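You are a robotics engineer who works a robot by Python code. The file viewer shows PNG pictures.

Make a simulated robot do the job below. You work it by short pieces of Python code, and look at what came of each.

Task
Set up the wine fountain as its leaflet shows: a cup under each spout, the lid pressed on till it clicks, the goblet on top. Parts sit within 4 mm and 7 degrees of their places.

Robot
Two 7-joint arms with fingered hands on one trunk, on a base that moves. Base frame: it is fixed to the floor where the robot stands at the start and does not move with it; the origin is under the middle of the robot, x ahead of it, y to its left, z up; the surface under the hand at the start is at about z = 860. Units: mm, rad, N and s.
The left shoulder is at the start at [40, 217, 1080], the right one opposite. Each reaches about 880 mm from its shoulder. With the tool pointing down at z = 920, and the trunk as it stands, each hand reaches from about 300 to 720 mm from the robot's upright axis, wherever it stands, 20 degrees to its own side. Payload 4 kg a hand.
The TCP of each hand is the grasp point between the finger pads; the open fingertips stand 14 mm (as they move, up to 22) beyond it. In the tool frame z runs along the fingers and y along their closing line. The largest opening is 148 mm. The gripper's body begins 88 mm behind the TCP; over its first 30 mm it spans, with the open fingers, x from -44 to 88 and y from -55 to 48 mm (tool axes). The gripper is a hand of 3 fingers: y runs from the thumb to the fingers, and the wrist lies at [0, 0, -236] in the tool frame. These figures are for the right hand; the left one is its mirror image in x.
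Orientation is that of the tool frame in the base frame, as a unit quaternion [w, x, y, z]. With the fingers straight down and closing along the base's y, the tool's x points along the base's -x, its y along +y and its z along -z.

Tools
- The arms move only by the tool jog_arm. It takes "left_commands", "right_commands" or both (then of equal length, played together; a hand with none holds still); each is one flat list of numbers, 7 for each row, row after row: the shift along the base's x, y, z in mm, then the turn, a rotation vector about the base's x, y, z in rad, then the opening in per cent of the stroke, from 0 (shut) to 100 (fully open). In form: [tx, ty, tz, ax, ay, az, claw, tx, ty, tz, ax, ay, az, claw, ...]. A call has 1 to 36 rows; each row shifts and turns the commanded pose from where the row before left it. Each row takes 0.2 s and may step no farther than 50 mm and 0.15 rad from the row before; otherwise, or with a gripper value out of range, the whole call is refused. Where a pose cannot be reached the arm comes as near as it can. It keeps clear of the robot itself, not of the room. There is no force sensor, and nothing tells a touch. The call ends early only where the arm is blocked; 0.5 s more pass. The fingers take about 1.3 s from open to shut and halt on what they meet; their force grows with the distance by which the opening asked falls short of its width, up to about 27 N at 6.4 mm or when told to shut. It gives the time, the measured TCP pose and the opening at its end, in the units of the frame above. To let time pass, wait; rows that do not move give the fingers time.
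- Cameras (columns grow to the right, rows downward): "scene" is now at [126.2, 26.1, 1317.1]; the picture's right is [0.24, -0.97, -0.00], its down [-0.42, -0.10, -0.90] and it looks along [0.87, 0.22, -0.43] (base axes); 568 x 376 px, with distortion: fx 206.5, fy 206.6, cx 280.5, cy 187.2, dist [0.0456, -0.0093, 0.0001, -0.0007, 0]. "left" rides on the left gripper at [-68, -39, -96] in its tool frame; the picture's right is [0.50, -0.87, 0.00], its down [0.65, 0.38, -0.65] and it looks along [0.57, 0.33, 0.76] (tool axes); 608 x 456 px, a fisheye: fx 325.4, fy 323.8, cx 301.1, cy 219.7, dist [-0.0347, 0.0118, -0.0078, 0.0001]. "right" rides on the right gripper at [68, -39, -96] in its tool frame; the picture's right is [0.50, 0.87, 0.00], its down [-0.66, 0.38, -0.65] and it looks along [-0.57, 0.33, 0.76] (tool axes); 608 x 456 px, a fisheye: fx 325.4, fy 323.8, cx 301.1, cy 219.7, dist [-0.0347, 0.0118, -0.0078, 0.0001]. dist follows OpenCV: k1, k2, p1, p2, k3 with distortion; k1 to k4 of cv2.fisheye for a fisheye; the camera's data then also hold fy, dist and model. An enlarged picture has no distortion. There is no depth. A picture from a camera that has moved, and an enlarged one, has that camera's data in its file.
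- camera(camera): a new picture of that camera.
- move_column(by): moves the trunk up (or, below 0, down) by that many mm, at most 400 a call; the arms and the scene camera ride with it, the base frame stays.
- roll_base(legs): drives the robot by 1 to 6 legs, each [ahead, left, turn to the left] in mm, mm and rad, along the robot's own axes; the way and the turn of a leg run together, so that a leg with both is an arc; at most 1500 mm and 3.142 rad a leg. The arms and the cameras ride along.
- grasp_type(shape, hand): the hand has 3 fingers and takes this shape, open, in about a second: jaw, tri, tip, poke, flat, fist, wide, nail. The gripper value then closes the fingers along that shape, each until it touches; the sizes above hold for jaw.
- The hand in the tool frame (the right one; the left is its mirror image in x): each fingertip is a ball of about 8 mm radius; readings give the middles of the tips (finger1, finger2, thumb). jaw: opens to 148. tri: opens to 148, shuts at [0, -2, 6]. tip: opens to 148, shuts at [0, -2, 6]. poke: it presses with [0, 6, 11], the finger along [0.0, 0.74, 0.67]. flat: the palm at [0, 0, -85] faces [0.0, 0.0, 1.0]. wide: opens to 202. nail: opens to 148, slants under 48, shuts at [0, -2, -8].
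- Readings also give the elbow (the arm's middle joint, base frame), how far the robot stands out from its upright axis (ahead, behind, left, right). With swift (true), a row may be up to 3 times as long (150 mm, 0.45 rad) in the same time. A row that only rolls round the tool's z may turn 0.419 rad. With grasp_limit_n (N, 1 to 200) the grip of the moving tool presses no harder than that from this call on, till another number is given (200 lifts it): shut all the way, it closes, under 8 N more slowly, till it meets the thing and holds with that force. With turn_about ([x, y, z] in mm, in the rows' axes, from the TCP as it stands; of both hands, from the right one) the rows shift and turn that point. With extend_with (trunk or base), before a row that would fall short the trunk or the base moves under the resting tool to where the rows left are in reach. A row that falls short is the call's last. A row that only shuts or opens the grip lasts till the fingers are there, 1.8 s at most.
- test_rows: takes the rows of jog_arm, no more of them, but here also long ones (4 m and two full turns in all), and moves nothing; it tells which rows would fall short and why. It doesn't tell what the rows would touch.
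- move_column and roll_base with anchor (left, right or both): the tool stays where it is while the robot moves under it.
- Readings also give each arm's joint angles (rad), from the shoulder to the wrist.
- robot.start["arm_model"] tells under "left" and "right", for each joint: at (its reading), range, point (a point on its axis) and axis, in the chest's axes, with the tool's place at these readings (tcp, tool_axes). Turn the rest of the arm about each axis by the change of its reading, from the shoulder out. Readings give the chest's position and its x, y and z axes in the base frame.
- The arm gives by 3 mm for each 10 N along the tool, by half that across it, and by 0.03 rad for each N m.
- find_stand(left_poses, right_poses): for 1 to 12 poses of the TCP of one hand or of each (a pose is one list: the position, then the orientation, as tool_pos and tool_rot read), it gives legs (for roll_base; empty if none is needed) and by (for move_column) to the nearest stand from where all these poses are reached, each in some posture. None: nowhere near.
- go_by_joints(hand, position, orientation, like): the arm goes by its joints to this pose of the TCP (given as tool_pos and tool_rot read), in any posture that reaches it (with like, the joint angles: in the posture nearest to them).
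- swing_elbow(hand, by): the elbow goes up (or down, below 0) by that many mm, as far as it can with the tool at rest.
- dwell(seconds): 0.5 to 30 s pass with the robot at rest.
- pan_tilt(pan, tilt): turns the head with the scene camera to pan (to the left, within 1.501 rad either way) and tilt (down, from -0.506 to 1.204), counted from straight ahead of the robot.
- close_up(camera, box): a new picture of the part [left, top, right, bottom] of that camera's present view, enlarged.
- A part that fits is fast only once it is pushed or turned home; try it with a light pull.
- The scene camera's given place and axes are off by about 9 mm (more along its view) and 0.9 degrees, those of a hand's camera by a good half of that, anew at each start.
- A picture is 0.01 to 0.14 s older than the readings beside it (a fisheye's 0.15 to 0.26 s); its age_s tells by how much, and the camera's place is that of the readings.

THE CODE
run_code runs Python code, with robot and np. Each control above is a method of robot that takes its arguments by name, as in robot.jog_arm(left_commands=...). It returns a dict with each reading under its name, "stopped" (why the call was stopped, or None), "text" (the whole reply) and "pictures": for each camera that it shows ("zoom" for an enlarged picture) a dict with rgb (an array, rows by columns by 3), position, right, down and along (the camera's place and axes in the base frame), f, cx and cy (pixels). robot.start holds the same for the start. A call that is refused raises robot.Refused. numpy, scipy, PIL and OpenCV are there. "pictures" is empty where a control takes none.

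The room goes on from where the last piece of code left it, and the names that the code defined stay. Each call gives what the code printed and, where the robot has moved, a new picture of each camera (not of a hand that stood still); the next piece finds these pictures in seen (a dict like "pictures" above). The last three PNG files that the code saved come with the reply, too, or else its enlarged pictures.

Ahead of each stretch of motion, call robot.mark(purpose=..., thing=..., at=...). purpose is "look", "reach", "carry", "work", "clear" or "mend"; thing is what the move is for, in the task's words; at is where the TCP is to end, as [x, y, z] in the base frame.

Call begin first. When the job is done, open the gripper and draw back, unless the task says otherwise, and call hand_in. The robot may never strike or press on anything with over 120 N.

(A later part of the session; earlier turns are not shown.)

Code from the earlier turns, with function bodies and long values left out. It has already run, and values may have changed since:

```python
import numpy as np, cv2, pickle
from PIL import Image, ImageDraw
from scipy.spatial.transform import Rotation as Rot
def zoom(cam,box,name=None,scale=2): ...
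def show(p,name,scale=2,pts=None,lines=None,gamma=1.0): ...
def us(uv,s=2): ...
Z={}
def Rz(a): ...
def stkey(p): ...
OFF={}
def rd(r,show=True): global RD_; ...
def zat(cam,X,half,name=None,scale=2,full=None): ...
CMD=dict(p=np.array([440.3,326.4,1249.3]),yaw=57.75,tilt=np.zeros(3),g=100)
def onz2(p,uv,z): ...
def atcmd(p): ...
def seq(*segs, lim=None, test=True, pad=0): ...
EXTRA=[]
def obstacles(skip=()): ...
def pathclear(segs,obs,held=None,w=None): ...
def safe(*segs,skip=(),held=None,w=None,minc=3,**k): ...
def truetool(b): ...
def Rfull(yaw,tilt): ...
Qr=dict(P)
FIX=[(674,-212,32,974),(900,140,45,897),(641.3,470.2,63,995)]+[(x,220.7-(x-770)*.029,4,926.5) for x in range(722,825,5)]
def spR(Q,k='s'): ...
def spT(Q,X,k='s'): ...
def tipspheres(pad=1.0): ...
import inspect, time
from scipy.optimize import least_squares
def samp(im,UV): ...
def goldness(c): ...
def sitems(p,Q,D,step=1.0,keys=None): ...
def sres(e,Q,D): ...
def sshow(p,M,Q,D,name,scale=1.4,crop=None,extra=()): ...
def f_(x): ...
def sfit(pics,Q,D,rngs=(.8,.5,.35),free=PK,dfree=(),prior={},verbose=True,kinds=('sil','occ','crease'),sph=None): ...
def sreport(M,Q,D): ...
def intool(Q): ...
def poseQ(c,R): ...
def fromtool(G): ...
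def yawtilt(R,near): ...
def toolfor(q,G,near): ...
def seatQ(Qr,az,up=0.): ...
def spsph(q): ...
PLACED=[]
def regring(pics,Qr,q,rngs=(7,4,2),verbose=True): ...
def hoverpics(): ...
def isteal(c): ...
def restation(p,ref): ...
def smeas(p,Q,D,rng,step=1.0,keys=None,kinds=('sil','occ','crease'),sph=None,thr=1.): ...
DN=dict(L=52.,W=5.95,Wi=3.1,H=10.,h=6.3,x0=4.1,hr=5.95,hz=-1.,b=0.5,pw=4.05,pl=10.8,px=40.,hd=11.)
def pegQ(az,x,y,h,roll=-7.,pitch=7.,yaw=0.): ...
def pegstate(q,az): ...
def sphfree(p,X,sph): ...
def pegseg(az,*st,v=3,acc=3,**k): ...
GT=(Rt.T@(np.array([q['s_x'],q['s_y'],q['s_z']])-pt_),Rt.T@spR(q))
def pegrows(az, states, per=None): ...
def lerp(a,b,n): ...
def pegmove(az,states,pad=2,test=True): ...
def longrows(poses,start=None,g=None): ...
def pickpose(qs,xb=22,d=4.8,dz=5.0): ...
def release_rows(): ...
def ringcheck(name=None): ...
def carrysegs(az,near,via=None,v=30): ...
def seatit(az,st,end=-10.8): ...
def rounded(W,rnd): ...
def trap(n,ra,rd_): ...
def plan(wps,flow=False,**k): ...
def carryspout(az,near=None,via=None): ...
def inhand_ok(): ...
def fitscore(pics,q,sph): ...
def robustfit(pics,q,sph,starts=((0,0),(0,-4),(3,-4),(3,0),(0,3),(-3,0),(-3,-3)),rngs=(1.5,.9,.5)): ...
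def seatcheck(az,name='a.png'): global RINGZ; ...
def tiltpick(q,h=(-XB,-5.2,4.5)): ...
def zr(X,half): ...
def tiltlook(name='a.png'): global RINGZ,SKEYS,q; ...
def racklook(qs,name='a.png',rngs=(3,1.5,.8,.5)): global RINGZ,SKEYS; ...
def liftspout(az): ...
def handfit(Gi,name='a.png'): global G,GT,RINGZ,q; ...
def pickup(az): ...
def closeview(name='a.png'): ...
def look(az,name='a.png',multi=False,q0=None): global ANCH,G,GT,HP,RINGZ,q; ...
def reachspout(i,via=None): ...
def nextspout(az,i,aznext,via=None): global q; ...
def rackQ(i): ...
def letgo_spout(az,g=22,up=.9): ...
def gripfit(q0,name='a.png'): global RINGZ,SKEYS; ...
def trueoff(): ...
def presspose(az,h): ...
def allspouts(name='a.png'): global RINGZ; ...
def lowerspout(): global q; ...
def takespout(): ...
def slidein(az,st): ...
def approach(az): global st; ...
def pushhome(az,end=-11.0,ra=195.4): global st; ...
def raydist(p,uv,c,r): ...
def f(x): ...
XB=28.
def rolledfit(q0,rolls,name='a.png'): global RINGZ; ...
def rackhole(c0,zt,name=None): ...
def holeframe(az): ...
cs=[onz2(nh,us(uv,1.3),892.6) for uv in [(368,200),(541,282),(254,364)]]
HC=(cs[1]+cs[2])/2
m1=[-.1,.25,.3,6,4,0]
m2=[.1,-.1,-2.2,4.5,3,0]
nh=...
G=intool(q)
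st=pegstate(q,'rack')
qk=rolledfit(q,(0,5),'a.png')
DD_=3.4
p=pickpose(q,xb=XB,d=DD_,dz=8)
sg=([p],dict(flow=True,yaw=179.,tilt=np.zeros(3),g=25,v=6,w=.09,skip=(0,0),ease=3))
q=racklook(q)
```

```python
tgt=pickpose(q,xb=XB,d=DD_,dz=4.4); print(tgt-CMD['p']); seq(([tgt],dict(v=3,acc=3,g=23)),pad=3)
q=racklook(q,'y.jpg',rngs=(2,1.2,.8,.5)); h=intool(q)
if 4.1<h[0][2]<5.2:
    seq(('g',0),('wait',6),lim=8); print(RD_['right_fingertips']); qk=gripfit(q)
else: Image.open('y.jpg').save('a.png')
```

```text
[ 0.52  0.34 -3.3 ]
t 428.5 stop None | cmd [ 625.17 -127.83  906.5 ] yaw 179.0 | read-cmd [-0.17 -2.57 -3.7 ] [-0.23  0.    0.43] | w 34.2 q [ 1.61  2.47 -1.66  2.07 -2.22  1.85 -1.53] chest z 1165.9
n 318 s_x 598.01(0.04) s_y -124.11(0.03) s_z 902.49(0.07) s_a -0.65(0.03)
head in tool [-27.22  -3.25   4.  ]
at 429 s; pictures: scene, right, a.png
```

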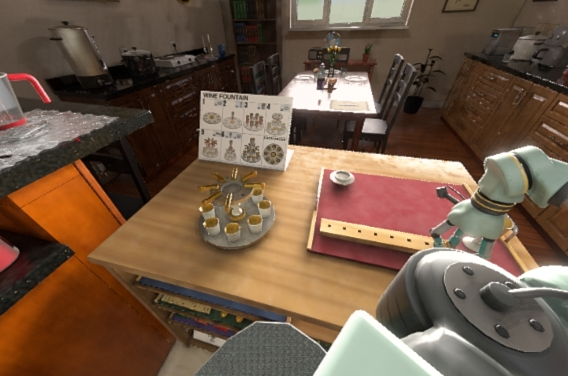

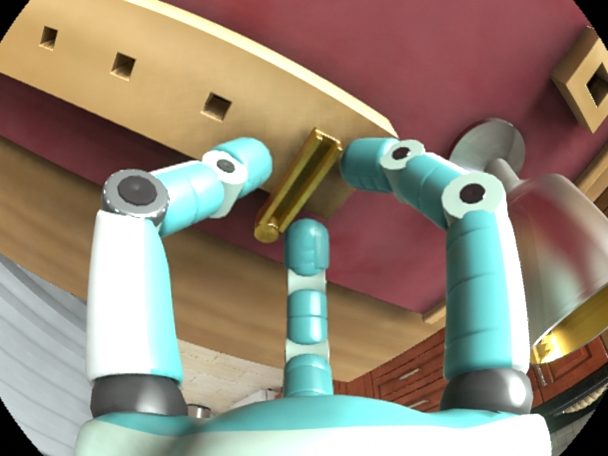

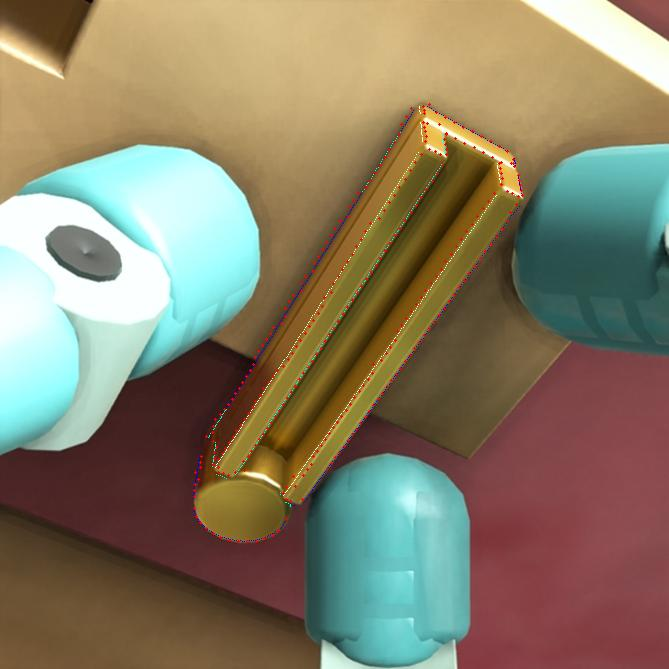

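```python
print(RD_['right_fingertips']); seq(('g',0),('wait',6),lim=8); print(RD_['right_fingertips']); qk=gripfit(q)
```

```text
[[21.7, 13.5, 6.5], [-20.6, 13.0, 5.9], [-0.2, -25.0, 6.4]]
t 430.6 stop None | cmd [ 625.17 -127.83  906.5 ] yaw 179.0 | read-cmd [ 0.23 -2.67 -3.9 ] [-0.23 -0.11  0.43] | w 14.4 q [ 1.61  2.47 -1.66  2.07 -2.22  1.85 -1.53] chest z 1165.8
[[5.3, 6.6, 5.4], [-8.1, 6.2, 4.2], [-0.1, -18.1, 5.2]]
n 218 s_x 596.58(0.07) s_y -121.35(0.04) s_z 902.68(0.10) s_a -2.40(0.06) s_roll -4.85(0.16) s_pitch 0.76(0.24)
n 218 s_x 596.58(0.07) s_y -121.35(0.04) s_z 902.68(0.10) s_a -2.40(0.06) s_roll -4.85(0.16) s_pitch 0.76(0.24)
n 219 s_x 596.57(0.07) s_y -121.35(0.04) s_z 902.67(0.10) s_a -2.41(0.06) s_roll -4.82(0.16) s_pitch 0.79(0.24)
[99, 99, 98]
[array([ 34.32, -11.57,  -2.12]), array([ 20.9, -11.6,  -1.1]), array([28.29, 12.88,  0.08])]
at 431 s; pictures: scene, right, a.png
```

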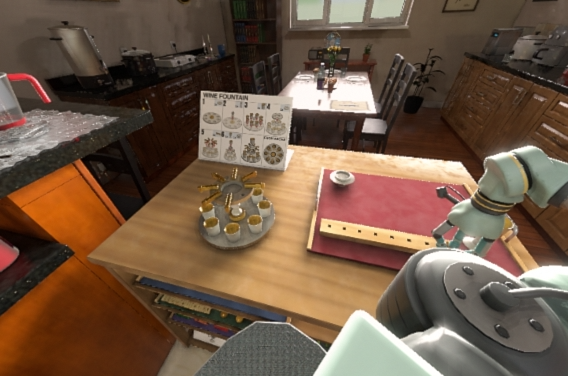

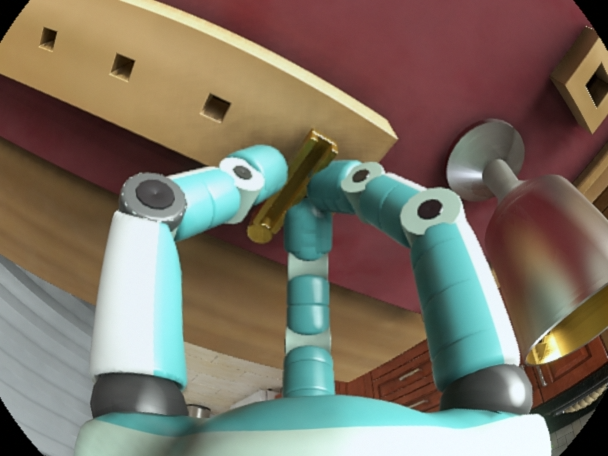

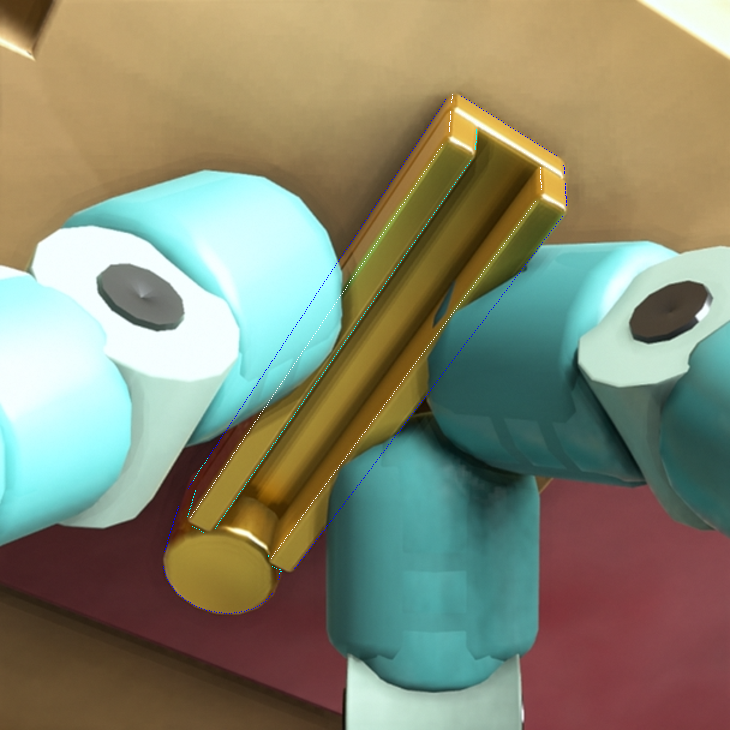

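```python
Gi=intool(qk)
if liftspout(240):
    handfit(Gi,'b.png'); e=Rot.from_matrix(np.diag([1,-1,-1])@G[1]).as_euler('ZXY',degrees=True)
    Z['gobB']=zoom('right',[410,70,608,330]); Z['gobB_off']=np.array(RD_['right_tool_pos'])-CMD['p']
    if abs(e[0])<5 and abs(e[1]+5)<5 and abs(e[2]-2)<6 and carryspout(240,via=[np.array([600,300,1056.])]): st=look(240,multi=True)
```

```text
t 432.4 stop None | cmd [ 625.17 -127.83  934.5 ] yaw 179.0 | read-cmd [-0.17 -1.67 -3.  ] [-0.23  0.    0.43] | w 13.7 q [ 1.57  2.47 -1.57  2.07 -2.19  1.9  -1.56] chest z 1166.0
[[3.9, 4.8, 5.9], [-9.2, 5.1, 3.2], [0.0, -18.5, 5.7]]
scores [87, 87, 87, 87] in hand [-29.94  -6.56   5.64] [-2.37 -5.4   1.85]
rows 23
clear fingers 24.6 [ 617.5   411.73 1034.9 ] | held 4.4 [ 617.5   411.73 1034.9 ]
t 437.9 stop None | cmd [ 617.5   411.73 1034.9 ] yaw 242.8 | read-cmd [ 0.6  -2.63 -5.  ] [-0.03  0.07  0.14] | w 14.7 q [ 1.69  0.91 -1.41  1.75 -2.33  2.41 -1.71] chest z 1167.0
ring [641.92 470.23 993.73] [195.78  -0.    -0.14]
true-cmd [-1.54 -1.94 -3.83] [-0.38 -0.11  0.12]
if unslipped: peg x -8.75 y -4.58 h 8.03 | roll -7.1 pitch 7.2 yaw 0.3
scores [126, 126, 126, 126, 125] n [45, 27, 48] score 126 peg x -4.42 y -1.90 h 11.82 | roll -3.6 pitch -1.1 yaw 1.3
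at 438 s; pictures: scene, right, b.png, a.png
```

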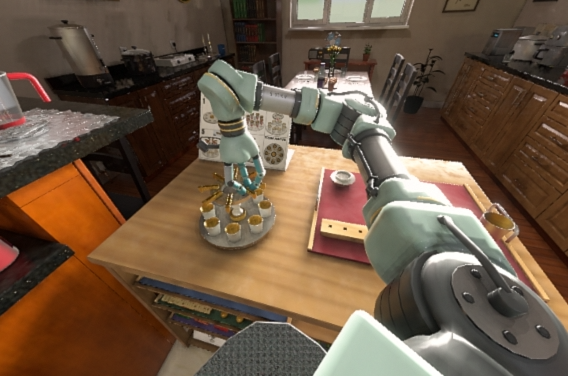

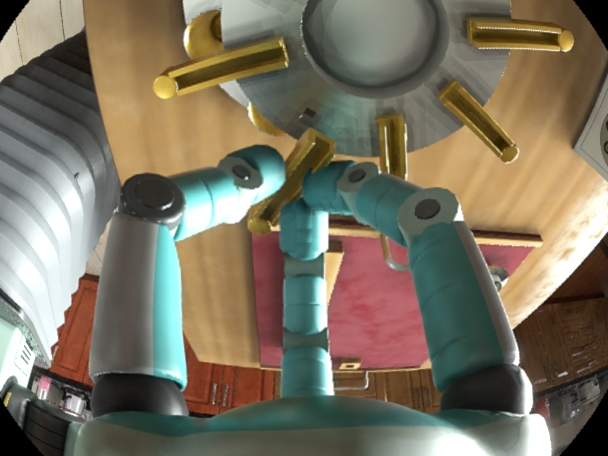

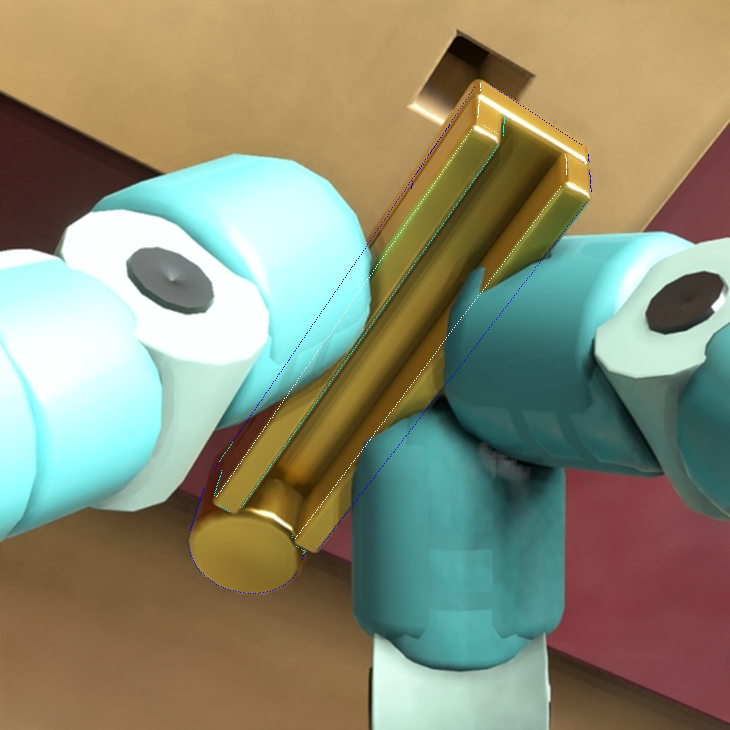

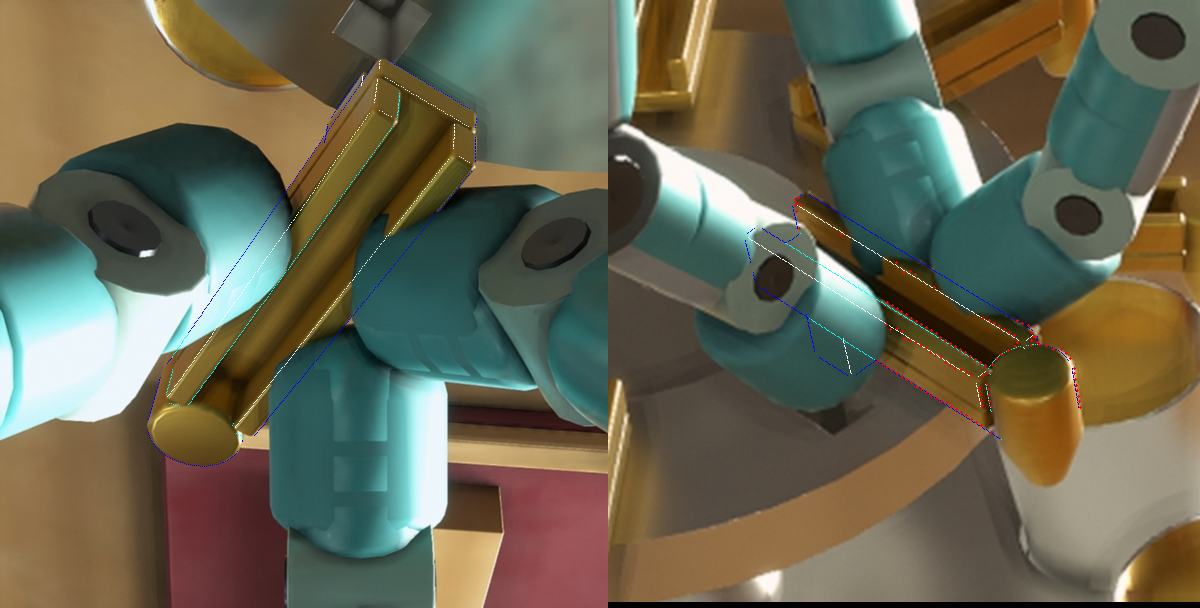

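```python
print(RD_['right_fingertips']); pt_,Rt=truetool(HP['w']); print([spR(q).T@(pt_+Rt@np.array(t)-[q['s_x'],q['s_y'],q['s_z']]) for t in RD_['right_fingertips']])
def nbclear(state,tips=None):
    p,y,t=toolfor(pegQ(240,*state),GT,CMD['yaw']); keep=dict(CMD); kt=RD_['right_fingertips']; CMD.update(p=p,R=Rfull(y,t))
    if tips is not None: RD_['right_fingertips']=tips
    S=tipspheres(0.); CMD.update(keep); RD_['right_fingertips']=kt; out=[]
    for az in (195,285):
        qs=seatQ(Qr,az); L=(S[:,:3]-[qs['s_x'],qs['s_y'],qs['s_z']])@spR(qs); d=np.linalg.norm(np.maximum(np.maximum(np.array([-6,-6,-10])-L,L-[52,6,1]),0),axis=1)-S[:,3]; out.append(round(d.min(),1))
    return out,t,[round((p+Rfull(y,t)@np.array(x))[2]-8-993.7,1) for x in (tips or kt)]
print(nbclear([0,0,-2,-7,6,0])); print(nbclear([0,0,-10.8,0,0,0]))
for g in (18,20,22):
    r=8+g*.74; print(g,nbclear([0,0,-10.3,0,0,0],[[r*.866,r*.5,6],[-r*.866,r*.5,6],[0,-r,6]]))
```

```text
[[4.4, 4.3, 4.7], [-10.0, 4.0, 4.2], [0.0, -18.5, 5.7]]
[array([ 33.41, -10.43,  -0.96]), array([ 19.15, -10.4 ,   1.16]), array([28.61, 12.31, -0.61])]
([np.float64(12.1), np.float64(11.3)], array([-13.25,   1.74,   0.  ]), [np.float64(12.4), np.float64(15.9), np.float64(10.4)])
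([np.float64(11.1), np.float64(1.9)], array([-4.64,  4.81,  0.  ]), [np.float64(1.0), np.float64(3.1), np.float64(1.3)])
18 ([np.float64(10.2), np.float64(-5.1)], array([-4.64,  4.81,  0.  ]), [np.float64(-1.6), np.float64(2.5), np.float64(1.6)])
20 ([np.float64(9.5), np.float64(-5.7)], array([-4.64,  4.81,  0.  ]), [np.float64(-1.8), np.float64(2.6), np.float64(1.6)])
22 ([np.float64(8.8), np.float64(-7.0)], array([-4.64,  4.81,  0.  ]), [np.float64(-2.0), np.float64(2.7), np.float64(1.7)])
at 438 s; pictures: none, as the robot has not moved
```

```python
def tipsg(g): r=8+g*.74; return [[r*.866,r*.5,6],[-r*.866,r*.5,6],[0,-r,6]]
for stt,g in (([0,0,-10.5,-2,-2,0],0),([0,1.5,-9.5,-2,-2,0],13),([0,2.5,-8,-2,-2,0],14),([-1,2.5,-6,-2,-2,0],15),([0,0,-7,-2,-2,0],18)):
    print(stt,g,nbclear(stt,tipsg(g) if g else None))
print(np.round((tipspheres(0.)[:12,:3]-CMD['p'])@CMD['R'],1),tipspheres(0.)[:12,3])
approach(240)
```

```text
[0, 0, -10.5, -2, -2, 0] 0 ([np.float64(10.7), np.float64(4.2)], array([-3.87,  2.09,  0.  ]), [np.float64(1.6), np.float64(3.2), np.float64(1.0)])
[0, 1.5, -9.5, -2, -2, 0] 13 ([np.float64(10.9), np.float64(0.4)], array([-3.87,  2.09,  0.  ]), [np.float64(0.5), np.float64(2.9), np.float64(1.7)])
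[0, 2.5, -8, -2, -2, 0] 14 ([np.float64(11.0), np.float64(1.5)], array([-3.87,  2.09,  0.  ]), [np.float64(2.0), np.float64(4.4), np.float64(3.2)])
[-1, 2.5, -6, -2, -2, 0] 15 ([np.float64(12.3), np.float64(3.0)], array([-3.87,  2.09,  0.  ]), [np.float64(3.9), np.float64(6.5), np.float64(5.2)])
[0, 0, -7, -2, -2, 0] 18 ([np.float64(11.5), np.float64(-0.8)], array([-3.87,  2.09,  0.  ]), [np.float64(2.8), np.float64(5.6), np.float64(4.2)])
[[  7.4   1.4   7. ]
 [  9.7   2.7   4.9]
 [ 11.9   4.    2.7]
 [ 14.1   5.2   0.6]
 [ 16.3   6.5  -1.6]
 [ 18.5   7.8  -3.7]
 [ 20.7   9.1  -5.9]
 [ 22.9  10.3  -8. ]
 [ 22.9  10.3  -8. ]
 [ 24.9  11.5 -12.3]
 [ 26.9  12.6 -16.6]
 [ 28.8  13.8 -20.9]] [8.   8.14 8.29 8.43 8.57 8.71 8.86 9.   9.   9.21 9.43 9.64]
t 439.4 stop None | cmd [ 618.81  418.37 1026.49] yaw 240.6 | read-cmd [-0.71 -1.27 -3.79] [ 0.04 -0.08  0.29] | w 14.7 q [ 1.74  0.81 -1.55  1.6  -2.33  2.49 -1.78] chest z 1167.0
ring [641.94 470.15 993.74] [193.44  -0.04  -0.14]
true-cmd [-1.37 -1.44 -2.76] [ 0.03 -0.27  0.13]
if unslipped: peg x -0.60 y -3.59 h 2.38 | roll -6.9 pitch 6.5 yaw 2.3
n [40, 25, 37] score 114 peg x -0.49 y -3.60 h 2.41 | roll -7.2 pitch 6.3 yaw 2.3
t 440.9 stop None | cmd [ 615.8   421.15 1021.65] yaw 238.4 | read-cmd [-0.4  -0.75 -3.35] [ 0.14 -0.15  0.  ] | w 14.9 q [ 1.71  0.81 -1.52  1.59 -2.33  2.48 -1.74] chest z 1167.0
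ring [641.75 470.39 993.72] [-1.65e+08 -7.68e-02 -2.66e-01]
true-cmd [-1.17 -1.63 -2.51] [-0.36 -0.48  0.31]
if unslipped: peg x 1.04 y 9.38 h -2.11 | roll -6.6 pitch 6.6 yaw -10.8
n [27, 27, 39] score 113 peg x 0.91 y 9.12 h -2.07 | roll -6.7 pitch 6.4 yaw -11.8
at 441 s; pictures: scene, right, a.png
```

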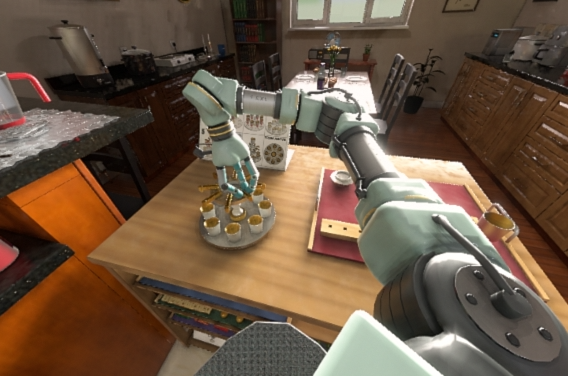

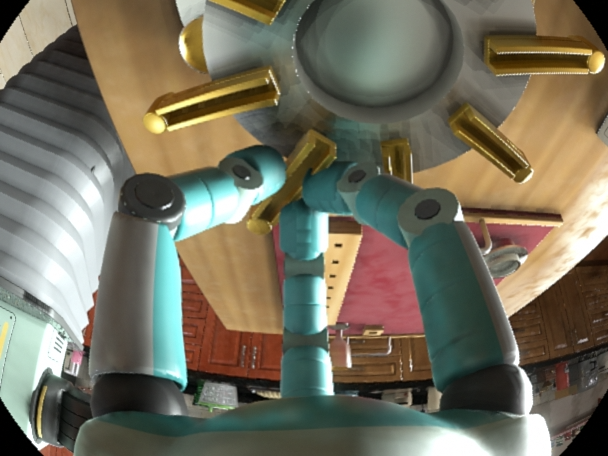

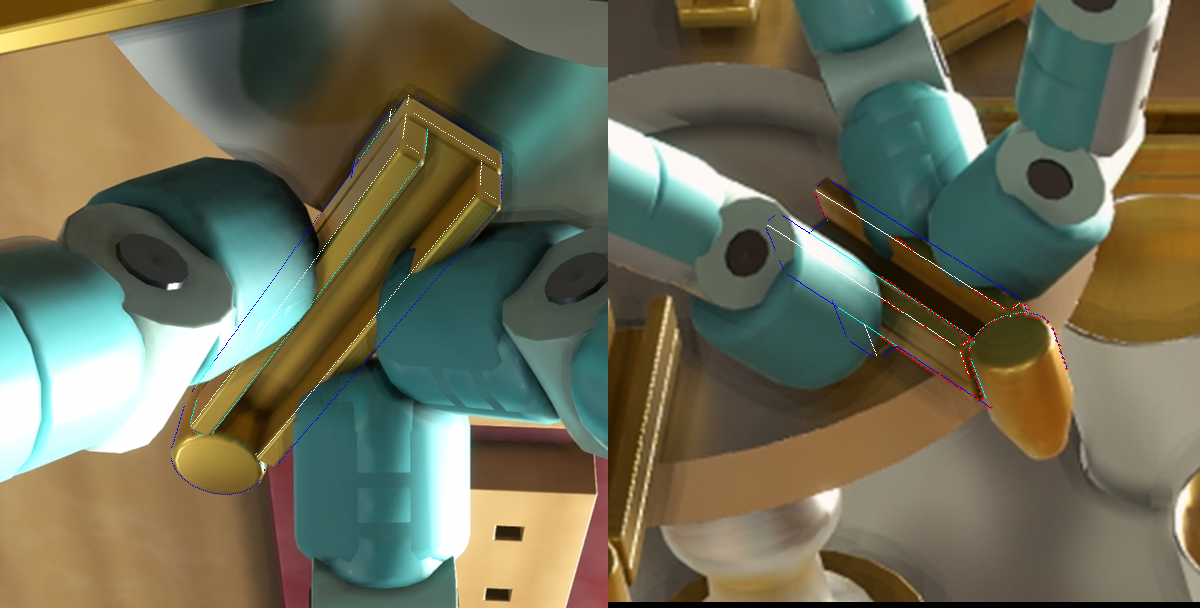

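```python
Qr['r_a']=np.radians(194.5)
def ringangle(azs=(195,330,15),name=None,cam='right'):
    out=[]; ims=[]
    for az in azs:
        qs=pegQ(az,0,0,-10.5,0,-2.3); n=zr(spT(qs,[30,0,-3]),62) if cam=='right' else zat('scene',spT(qs,[28,0,-6]),20); sph=tipspheres(2.); best=[]
        for da in (-1.5,0,1.5):
            c=np.array([Qr['r_x'],Qr['r_y'],0]); qq=poseQ(c+Rz(np.radians(da))@(spT(qs,[0,0,0])-c),Rz(np.radians(da))@spR(qs))
            try: sfit([n],qq,DN,rngs=(1.2,.8,.5),free=('s_x','s_y','s_a'),sph=sph,verbose=False); best.append((fitscore([n],qq,sph),qq))
            except Exception as e: pass
        if not best: continue
        sc,qq=max(best,key=lambda b:b[0]); P_=spT(qq,[40,0,-10])[:2]-[Qr['r_x'],Qr['r_y']]; a=np.degrees(np.arctan2(P_[1],P_[0])); a=(a-195+22.5)%45-22.5+195
        print(az,'score %d R %.2f angle %.2f yaw %.2f'%(sc,np.linalg.norm(P_),a,(np.degrees(qq['s_a'])-195+22.5)%45-22.5+195)); out.append(a); ims.append(sshow(n,[],qq,DN,None,.75))
    if name:
        im=Image.new('RGB',(456*len(ims),456)); [im.paste(x,(456*k,0)) for k,x in enumerate(ims)]; im.save(name)
    return np.median(out)
ra=ringangle(name='a.png'); Qr['r_a']=np.radians(ra); st=pegstate(q,240)
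```

```text
195 score 84 R 50.52 angle 194.44 yaw 193.97
330 score 101 R 50.85 angle 194.57 yaw 194.76
15 score 89 R 50.75 angle 194.12 yaw 194.87
peg x 0.07 y 0.41 h -2.07 | roll -6.7 pitch 6.4 yaw -1.8
at 441 s; pictures: a.png
```

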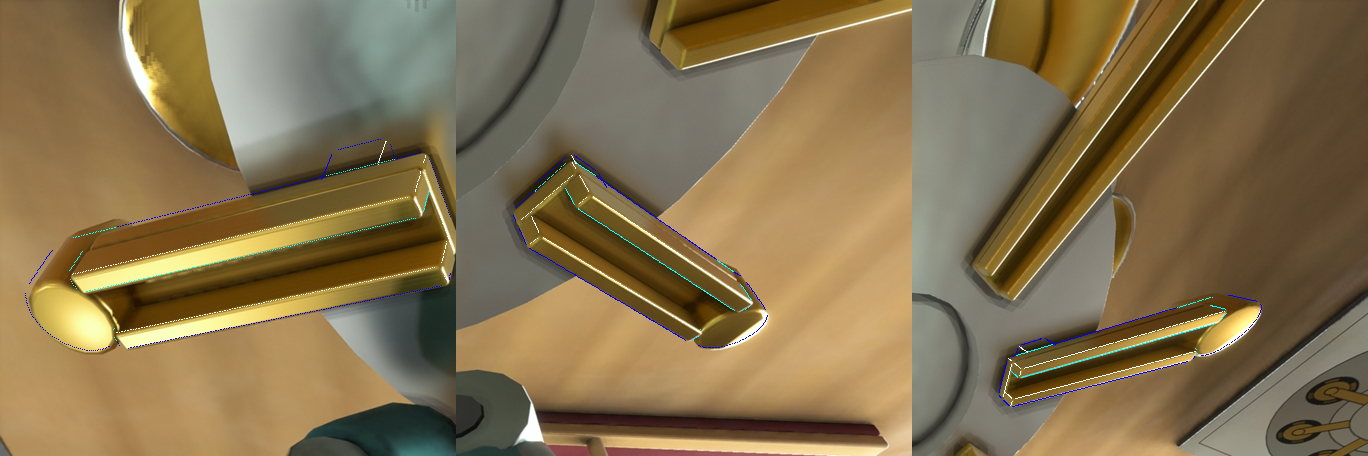

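```python
src=inspect.getsource(ringcheck).replace("['r_x','r_y','r_z','r_a','r_tx','r_ty']","['r_x','r_y','r_z','r_tx','r_ty']"); exec(src)
m1=[0,.1,-3.2,-3.3,3,-.8]; m2=[0,-.5,-6,-.5,-.5,.3]
pegmove(240,lerp(st,m1,2)+lerp(m1,m2,2),pad=3); st=look(240,'b.png'); ra=ringangle(); Qr['r_a']=np.radians(ra); st=pegstate(q,240)
```

```text
t 442.4 stop None | cmd [ 617.81  416.08 1015.49] yaw 241.4 | read-cmd [-0.71 -1.38 -4.39] [ 0.09 -0.21  0.19] | w 14.1 q [ 1.62  0.92 -1.37  1.71 -2.28  2.35 -1.68] chest z 1167.0
ring [641.89 470.5  993.63] [194.44  -0.05  -0.24]
true-cmd [-1.32 -1.75 -2.78] [-0.39 -0.35 -0.01]
if unslipped: peg x -0.68 y -0.55 h -6.06 | roll -0.4 pitch -0.3 yaw 0.1
n [22, 26, 42] score 119 peg x -0.15 y 0.17 h -6.02 | roll 1.7 pitch -1.3 yaw 1.1
195 score 80 R 50.43 angle 193.69 yaw 193.61
330 score 104 R 50.79 angle 194.03 yaw 194.06
15 score 64 R 50.76 angle 196.67 yaw 194.02
peg x -0.15 y -0.18 h -6.02 | roll 1.7 pitch -1.3 yaw 1.5
at 442 s; pictures: scene, right, b.png
```

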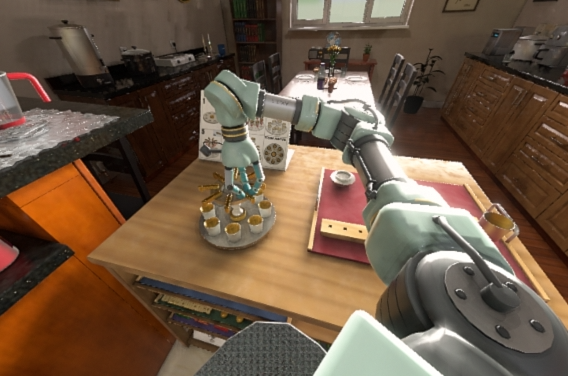

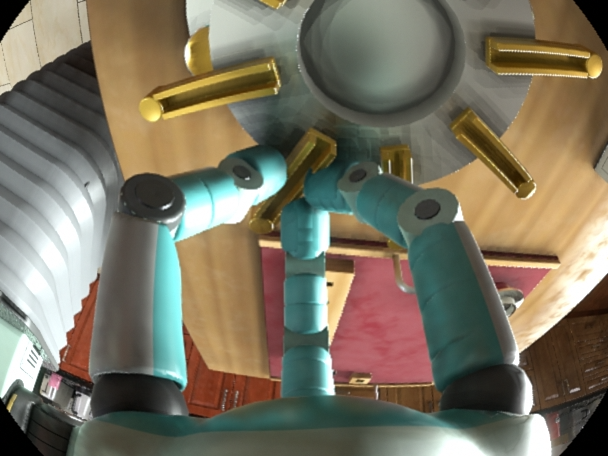

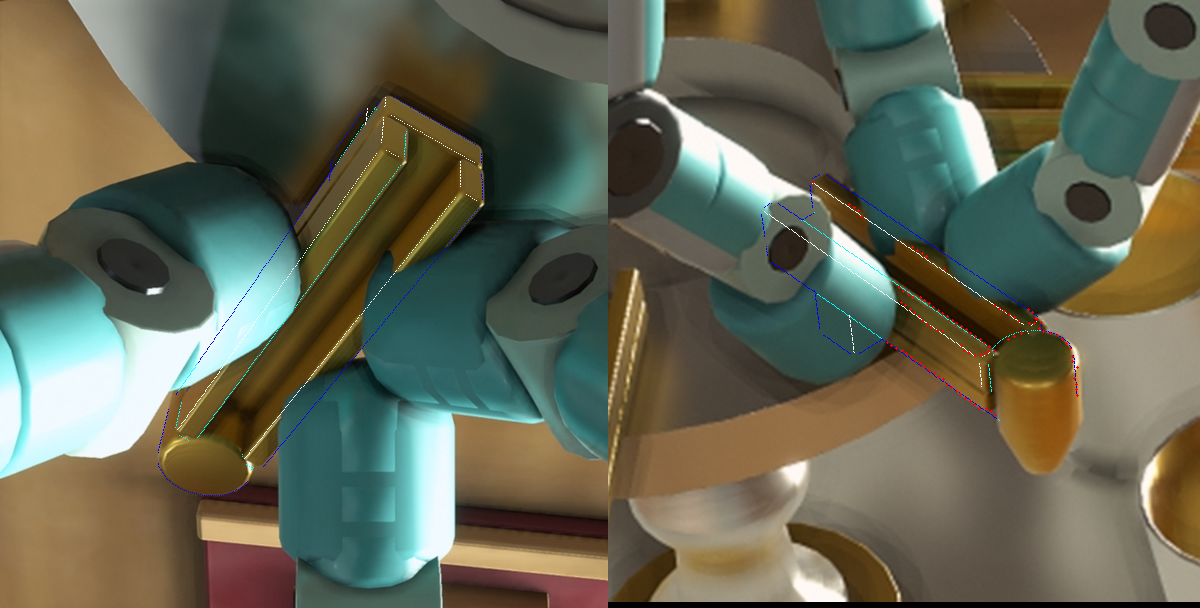

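```python
Qr['r_a']=np.radians(195.3); st=pegstate(q,240)
pegmove(240,lerp(st,[0,0,-11.0,-.5,-1.2,0],3),pad=3); st=look(240,'b.png'); ra=ringangle((195,330)); Qr['r_a']=np.radians(ra); st=pegstate(q,240); print(RD_['right_fingertips'])
for stt,g in ((st,0),(st+[0,1.5,1,0,0,0],13),(st+[-1,2.5,3,0,0,0],14)): print(nbclear(stt,tipsg(g) if g else None))
```

```text
peg x -0.14 y 0.93 h -6.02 | roll 1.7 pitch -1.3 yaw 0.3
t 443.7 stop None | cmd [ 617.76  416.29 1010.68] yaw 241.0 | read-cmd [-1.06 -1.89 -3.18] [0.08 0.16 0.05] | w 14.1 q [ 1.62  0.91 -1.39  1.72 -2.3   2.35 -1.66] chest z 1167.0
ring [641.8  470.46 993.65] [195.3    0.18  -0.81]
true-cmd [-1.58 -1.47 -2.54] [-0.4  -0.33 -0.02]
if unslipped: peg x 0.09 y 0.47 h -10.27 | roll -0.1 pitch -0.7 yaw 0.0
n [0, 25, 16] score 71 peg x -0.15 y 0.48 h -10.34 | roll 0.1 pitch -0.1 yaw -0.2
195 score 71 R 50.51 angle 194.28 yaw 194.11
330 score 121 R 50.82 angle 194.53 yaw 194.62
peg x -0.15 y -0.31 h -10.34 | roll 0.1 pitch -0.1 yaw 0.7
[[4.3, 5.9, 5.0], [-10.1, 4.9, 3.8], [0.6, -17.8, 5.0]]
([np.float64(11.3), np.float64(2.8)], array([-5.74,  2.8 ,  0.  ]), [np.float64(1.0), np.float64(3.8), np.float64(1.3)])
([np.float64(11.2), np.float64(-0.9)], array([-5.74,  2.8 ,  0.  ]), [np.float64(-0.2), np.float64(3.2), np.float64(1.3)])
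([np.float64(12.1), np.float64(1.1)], array([-5.74,  2.8 ,  0.  ]), [np.float64(1.7), np.float64(5.3), np.float64(3.3)])
at 444 s; pictures: scene, right, b.png
```

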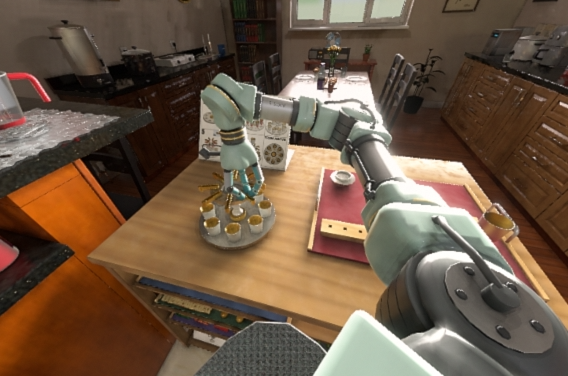

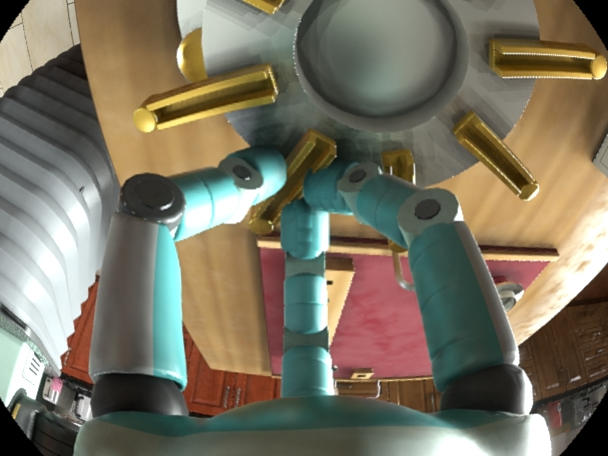

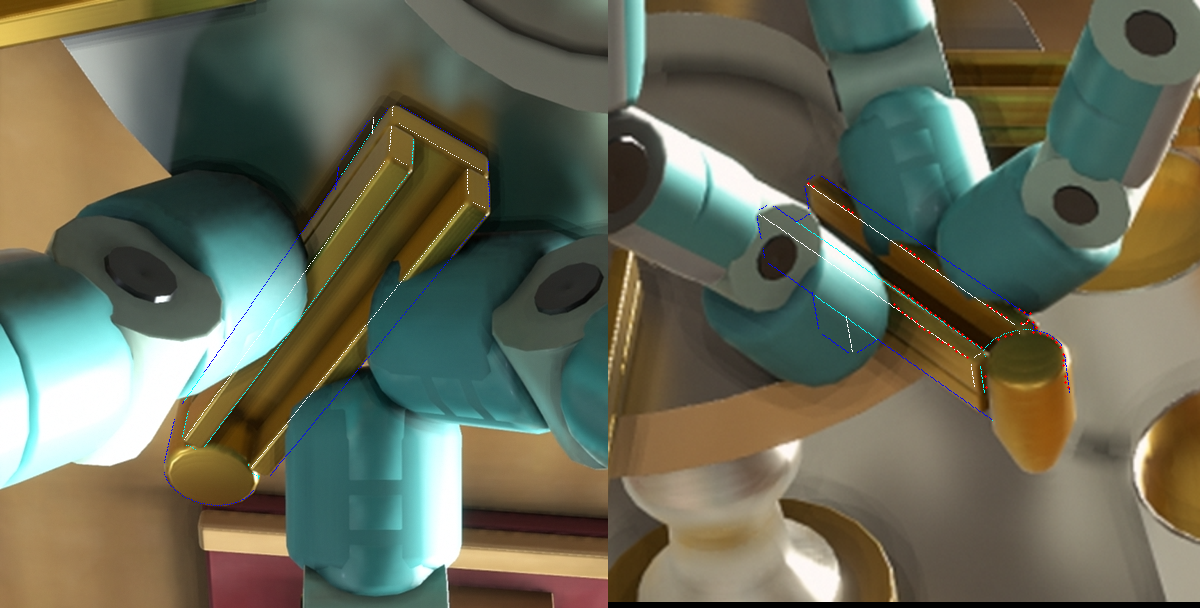

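```python
Rs=spR(seatQ(Qr,240)); a0=CMD['p'].copy(); steps=[([0,.6,.9],12),([-.3,1.0,1.0],13),([-.5,.9,2.1],14),([-.5,0,5],17),([0,0,9],22),([0,0,7],26),([0,0,3],30),([0,0,0],30),([0,0,0],30)]
tot=sum(Rs@np.array(d,float) for d,g in steps); robot.mark(purpose='clear',thing='spout',at=(a0+tot).tolist())
rows=[float(x) for d,g in steps for x in (*(Rs@np.array(d,float)),0,0,0,g)]
r=robot.jog_arm(right_commands=rows); CMD['p']=a0+tot; CMD['g']=30; rd(r); PLACED.append(seatQ(Qr,240))
EXTRA[:]=[(*spT(x,[xb,0,0])[:2],8,1004.5) for x in PLACED for xb in(0,12,24,36,48)]
qs=seatcheck(240,'b.png'); s_=pegstate(qs,240); ra=ringangle((195,240,285,330)); Qr['r_a']=np.radians(ra); s_=pegstate(qs,240)
Z['ringTop']=atcmd(zoom('right',[270,0,450,150])); show(Z['ringTop'],'a.png',1.4); Z['lidS']=zat('scene',[900,140,885],22,'c.png',1.6)
```

```text
t 445.6 stop None | cmd [ 614.55  416.35 1038.63] yaw 241.0 | read-cmd [ 0.25 -1.75 -3.93] [0.08 0.16 0.05] | w 43.5 q [ 1.7   0.9  -1.42  1.71 -2.29  2.4  -1.69] chest z 1167.0
ring [641.57 470.27 993.81] [194.41  -0.09  -0.23]
scores [219, 153] peg x -0.02 y 0.59 h -10.16 | roll -0.1 pitch -2.1 yaw -0.7
195 score 89 R 50.38 angle 193.51 yaw 193.35
240 score 100 R 50.62 angle 193.80 yaw 193.68
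285 score 38 R 50.76 angle 193.79 yaw 193.69
330 score 104 R 50.77 angle 193.84 yaw 193.88
peg x -0.02 y 0.05 h -10.16 | roll -0.1 pitch -2.1 yaw -0.1
at 446 s; pictures: scene, right, b.png, a.png, c.png
```

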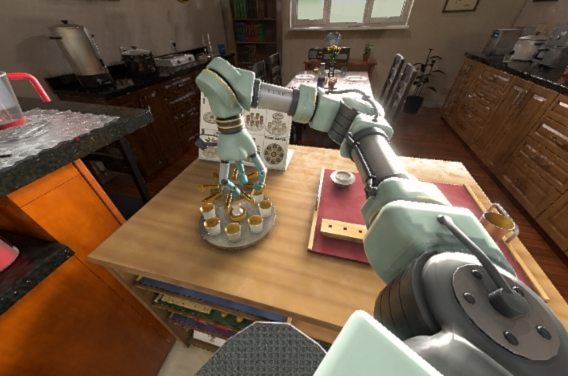

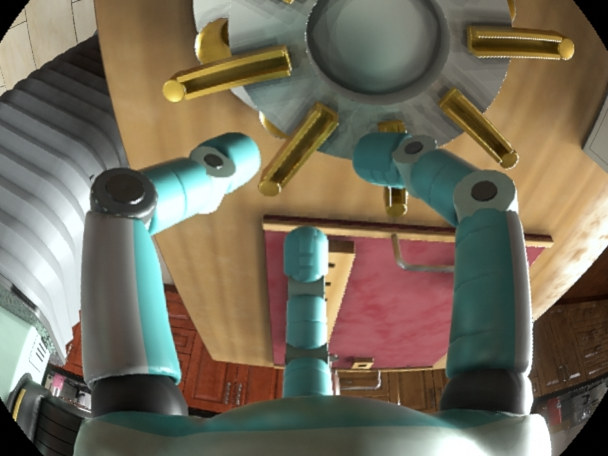

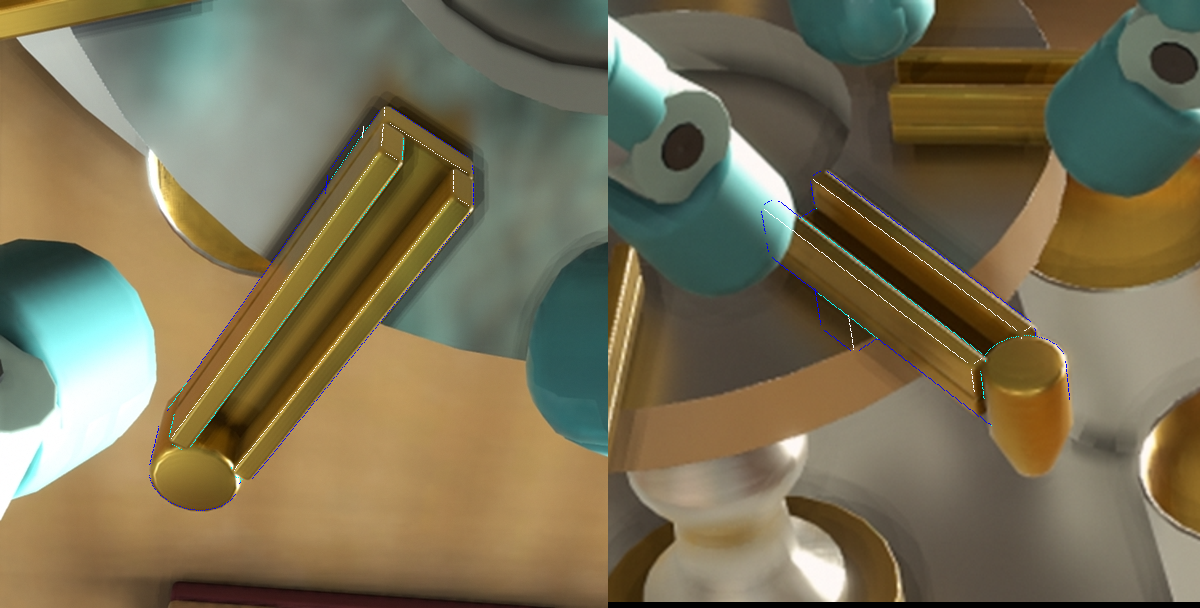

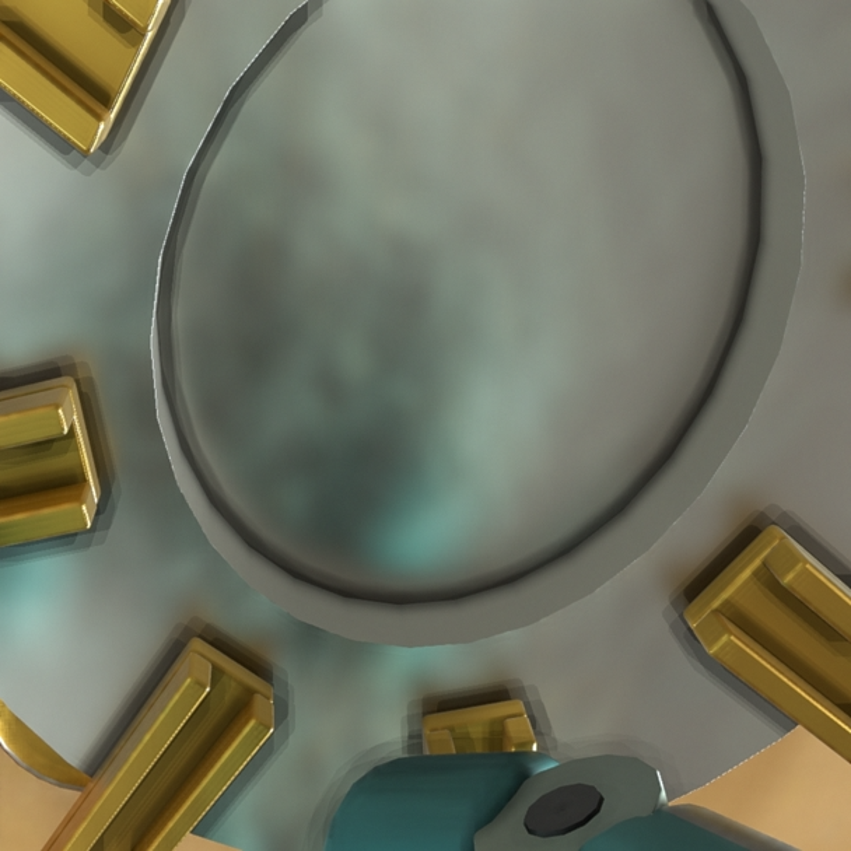

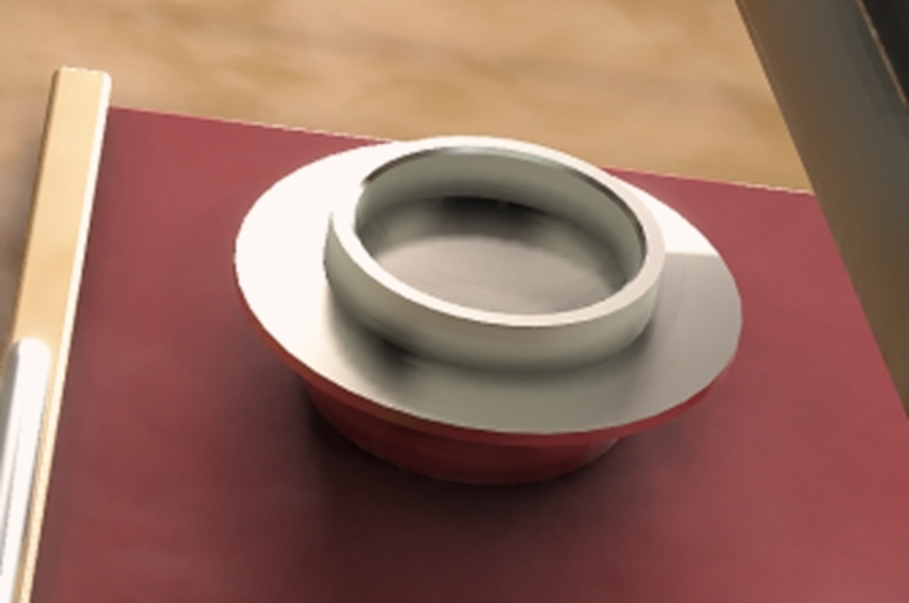

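```python
ls=Z['lidS']; print(OFF.get(stkey(ls)))
PT=dict(co=[(331,222),(365,165),(420,142),(470,136),(540,143),(610,175),(655,220),(664,255),(640,297),(590,320),(520,326),(440,312),(370,275),(338,243)],
 cin=[(355,218),(385,168),(470,146),(560,160),(625,200),(646,248),(610,296),(530,314),(440,298),(375,260)],
 fl=[(236,250),(260,192),(320,155),(380,143),(620,172),(700,222),(742,305),(720,368),(660,414),(540,433),(420,415),(310,367),(255,310)],
 fb=[(300,372),(420,427),(540,446),(640,432),(715,392)],pl=[(320,410),(370,455),(440,479),(510,485),(570,473),(605,452)],cb=[(335,300),(380,345),(450,370),(530,377),(610,357),(650,320)])
def rd_(p,uv,c,r,sc): 
    X=np.atleast_2d(onz2(p,np.array([np.ravel(us(u,sc)) for u in uv]),c[2])); return np.hypot(X[:,0]-c[0],X[:,1]-c[1])-r
def f(x):
    cx,cy,z1,r1,r2,z2,r3,z3,r4=x
    return np.r_[rd_(ls,PT['co'],[cx,cy,z1],r1,1.6),rd_(ls,PT['cin'],[cx,cy,z1],r2,1.6),rd_(ls,PT['fl'],[cx,cy,z2],r3,1.6),rd_(ls,PT['fb'],[cx,cy,z3],r3,1.6),rd_(ls,PT['pl'],[cx,cy,869.5],r4,1.6),.3*rd_(ls,PT['cb'],[cx,cy,z2],r1,1.6)]
r=least_squares(f,[900,140,905,31,27,894,45,890,30]); print(dict(zip('cx cy z1 r1 r2 z2 r3 z3 r4'.split(),r.x.round(2))),np.std(r.fun)); LID=r.x.copy()
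show(Z['lid1'],'a.png',1.3); print(Z['lid1']['cam'],Z['lid1']['position'])
sl=zat('scene',[960,560,960],60,'b.png',2)
```

```text
[-0.   -0.    0.   -0.55  0.42 -0.96]
{'cx': np.float64(895.96), 'cy': np.float64(136.68), 'z1': np.float64(907.01), 'r1': np.float64(30.02), 'r2': np.float64(26.46), 'z2': np.float64(895.73), 'r3': np.float64(46.39), 'z3': np.float64(892.77), 'r4': np.float64(29.31)} 0.43405109166896694
right [ 866.58  -47.08 1009.51]
at 446 s; pictures: a.png, b.png
```

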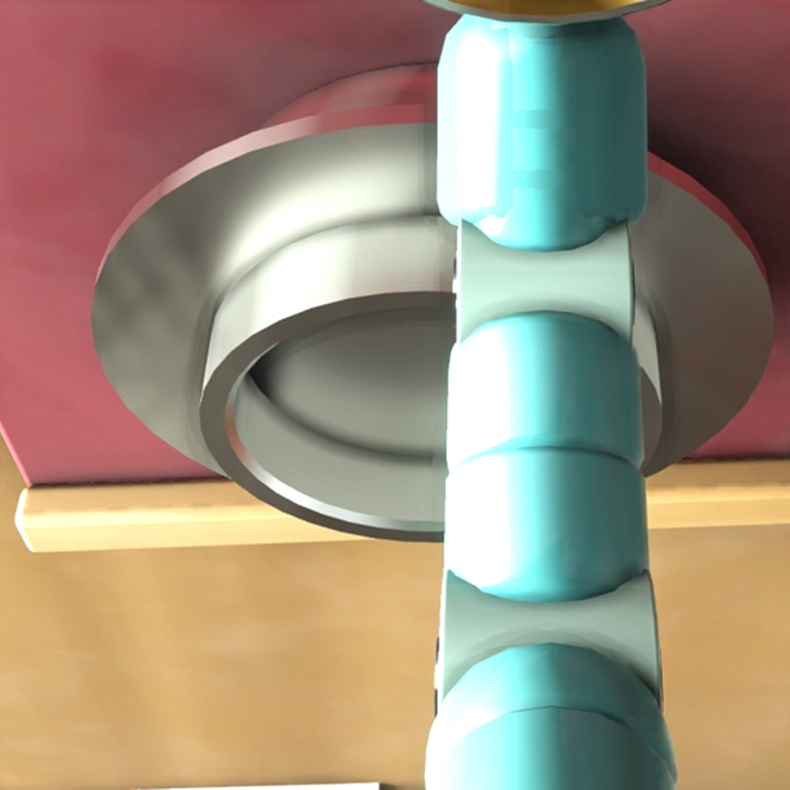

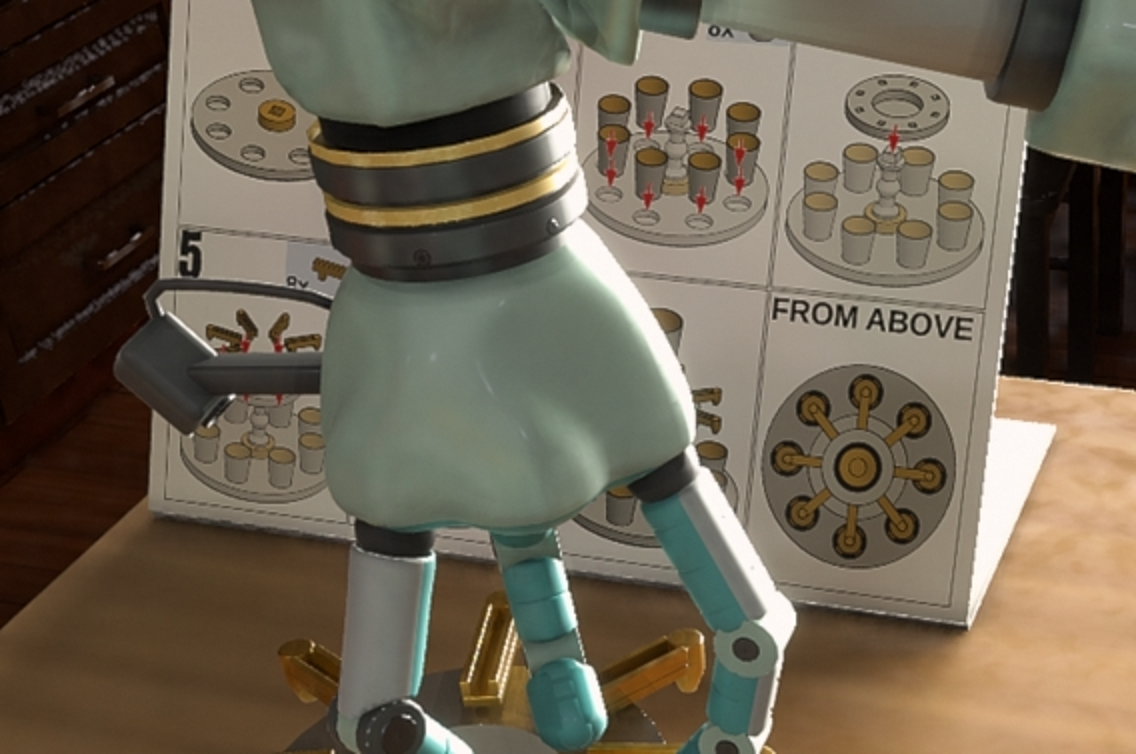

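```python
FIX[1]=(896,136.7,47,896); FIX.append((896,136.7,30,907))
p1=np.array([896-.5,136.7+1,911.5+20+3]); a0=CMD['p']
for yw in (200,220,240):
    sg=([a0+[40,-60,5],np.array([850,190,1020.]),p1+[0,0,30],p1],dict(flow=True,yaw=yw,tilt=np.zeros(3),g=54,v=36,skip=(0,3),ease=7)); print(yw); seq(sg,([p1-[0,0,22]],dict(v=10)),test='only')
sg=([a0+[40,-60,5],np.array([850,190,1020.]),p1+[0,0,30],p1],dict(flow=True,yaw=220,tilt=np.zeros(3),g=54,v=36,skip=(0,3),ease=7)); print(pathclear([sg],obstacles(()),None,None))
```

```text
200
TEST: 21 every row is in reach
right fingertips at the last pose, as now bent (base frame): [[924.0, 130.0, 902.0], [876.0, 113.0, 902.0], [885.0, 164.0, 902.0]]
220
TEST: 21 every row is in reach
right fingertips at the last pose, as now bent (base frame): [[924.0, 141.0, 902.0], [885.0, 108.0, 902.0], [876.0, 159.0, 902.0]]
240
TEST: 21 every row is in reach
right fingertips at the last pose, as now bent (base frame): [[921.0, 150.0, 902.0], [895.0, 106.0, 902.0], [869.0, 151.0, 902.0]]
clear fingers 19.0 [895.5 137.7 934.5] | held 99.0 None
19.032006715046204
at 446 s; pictures: scene
```

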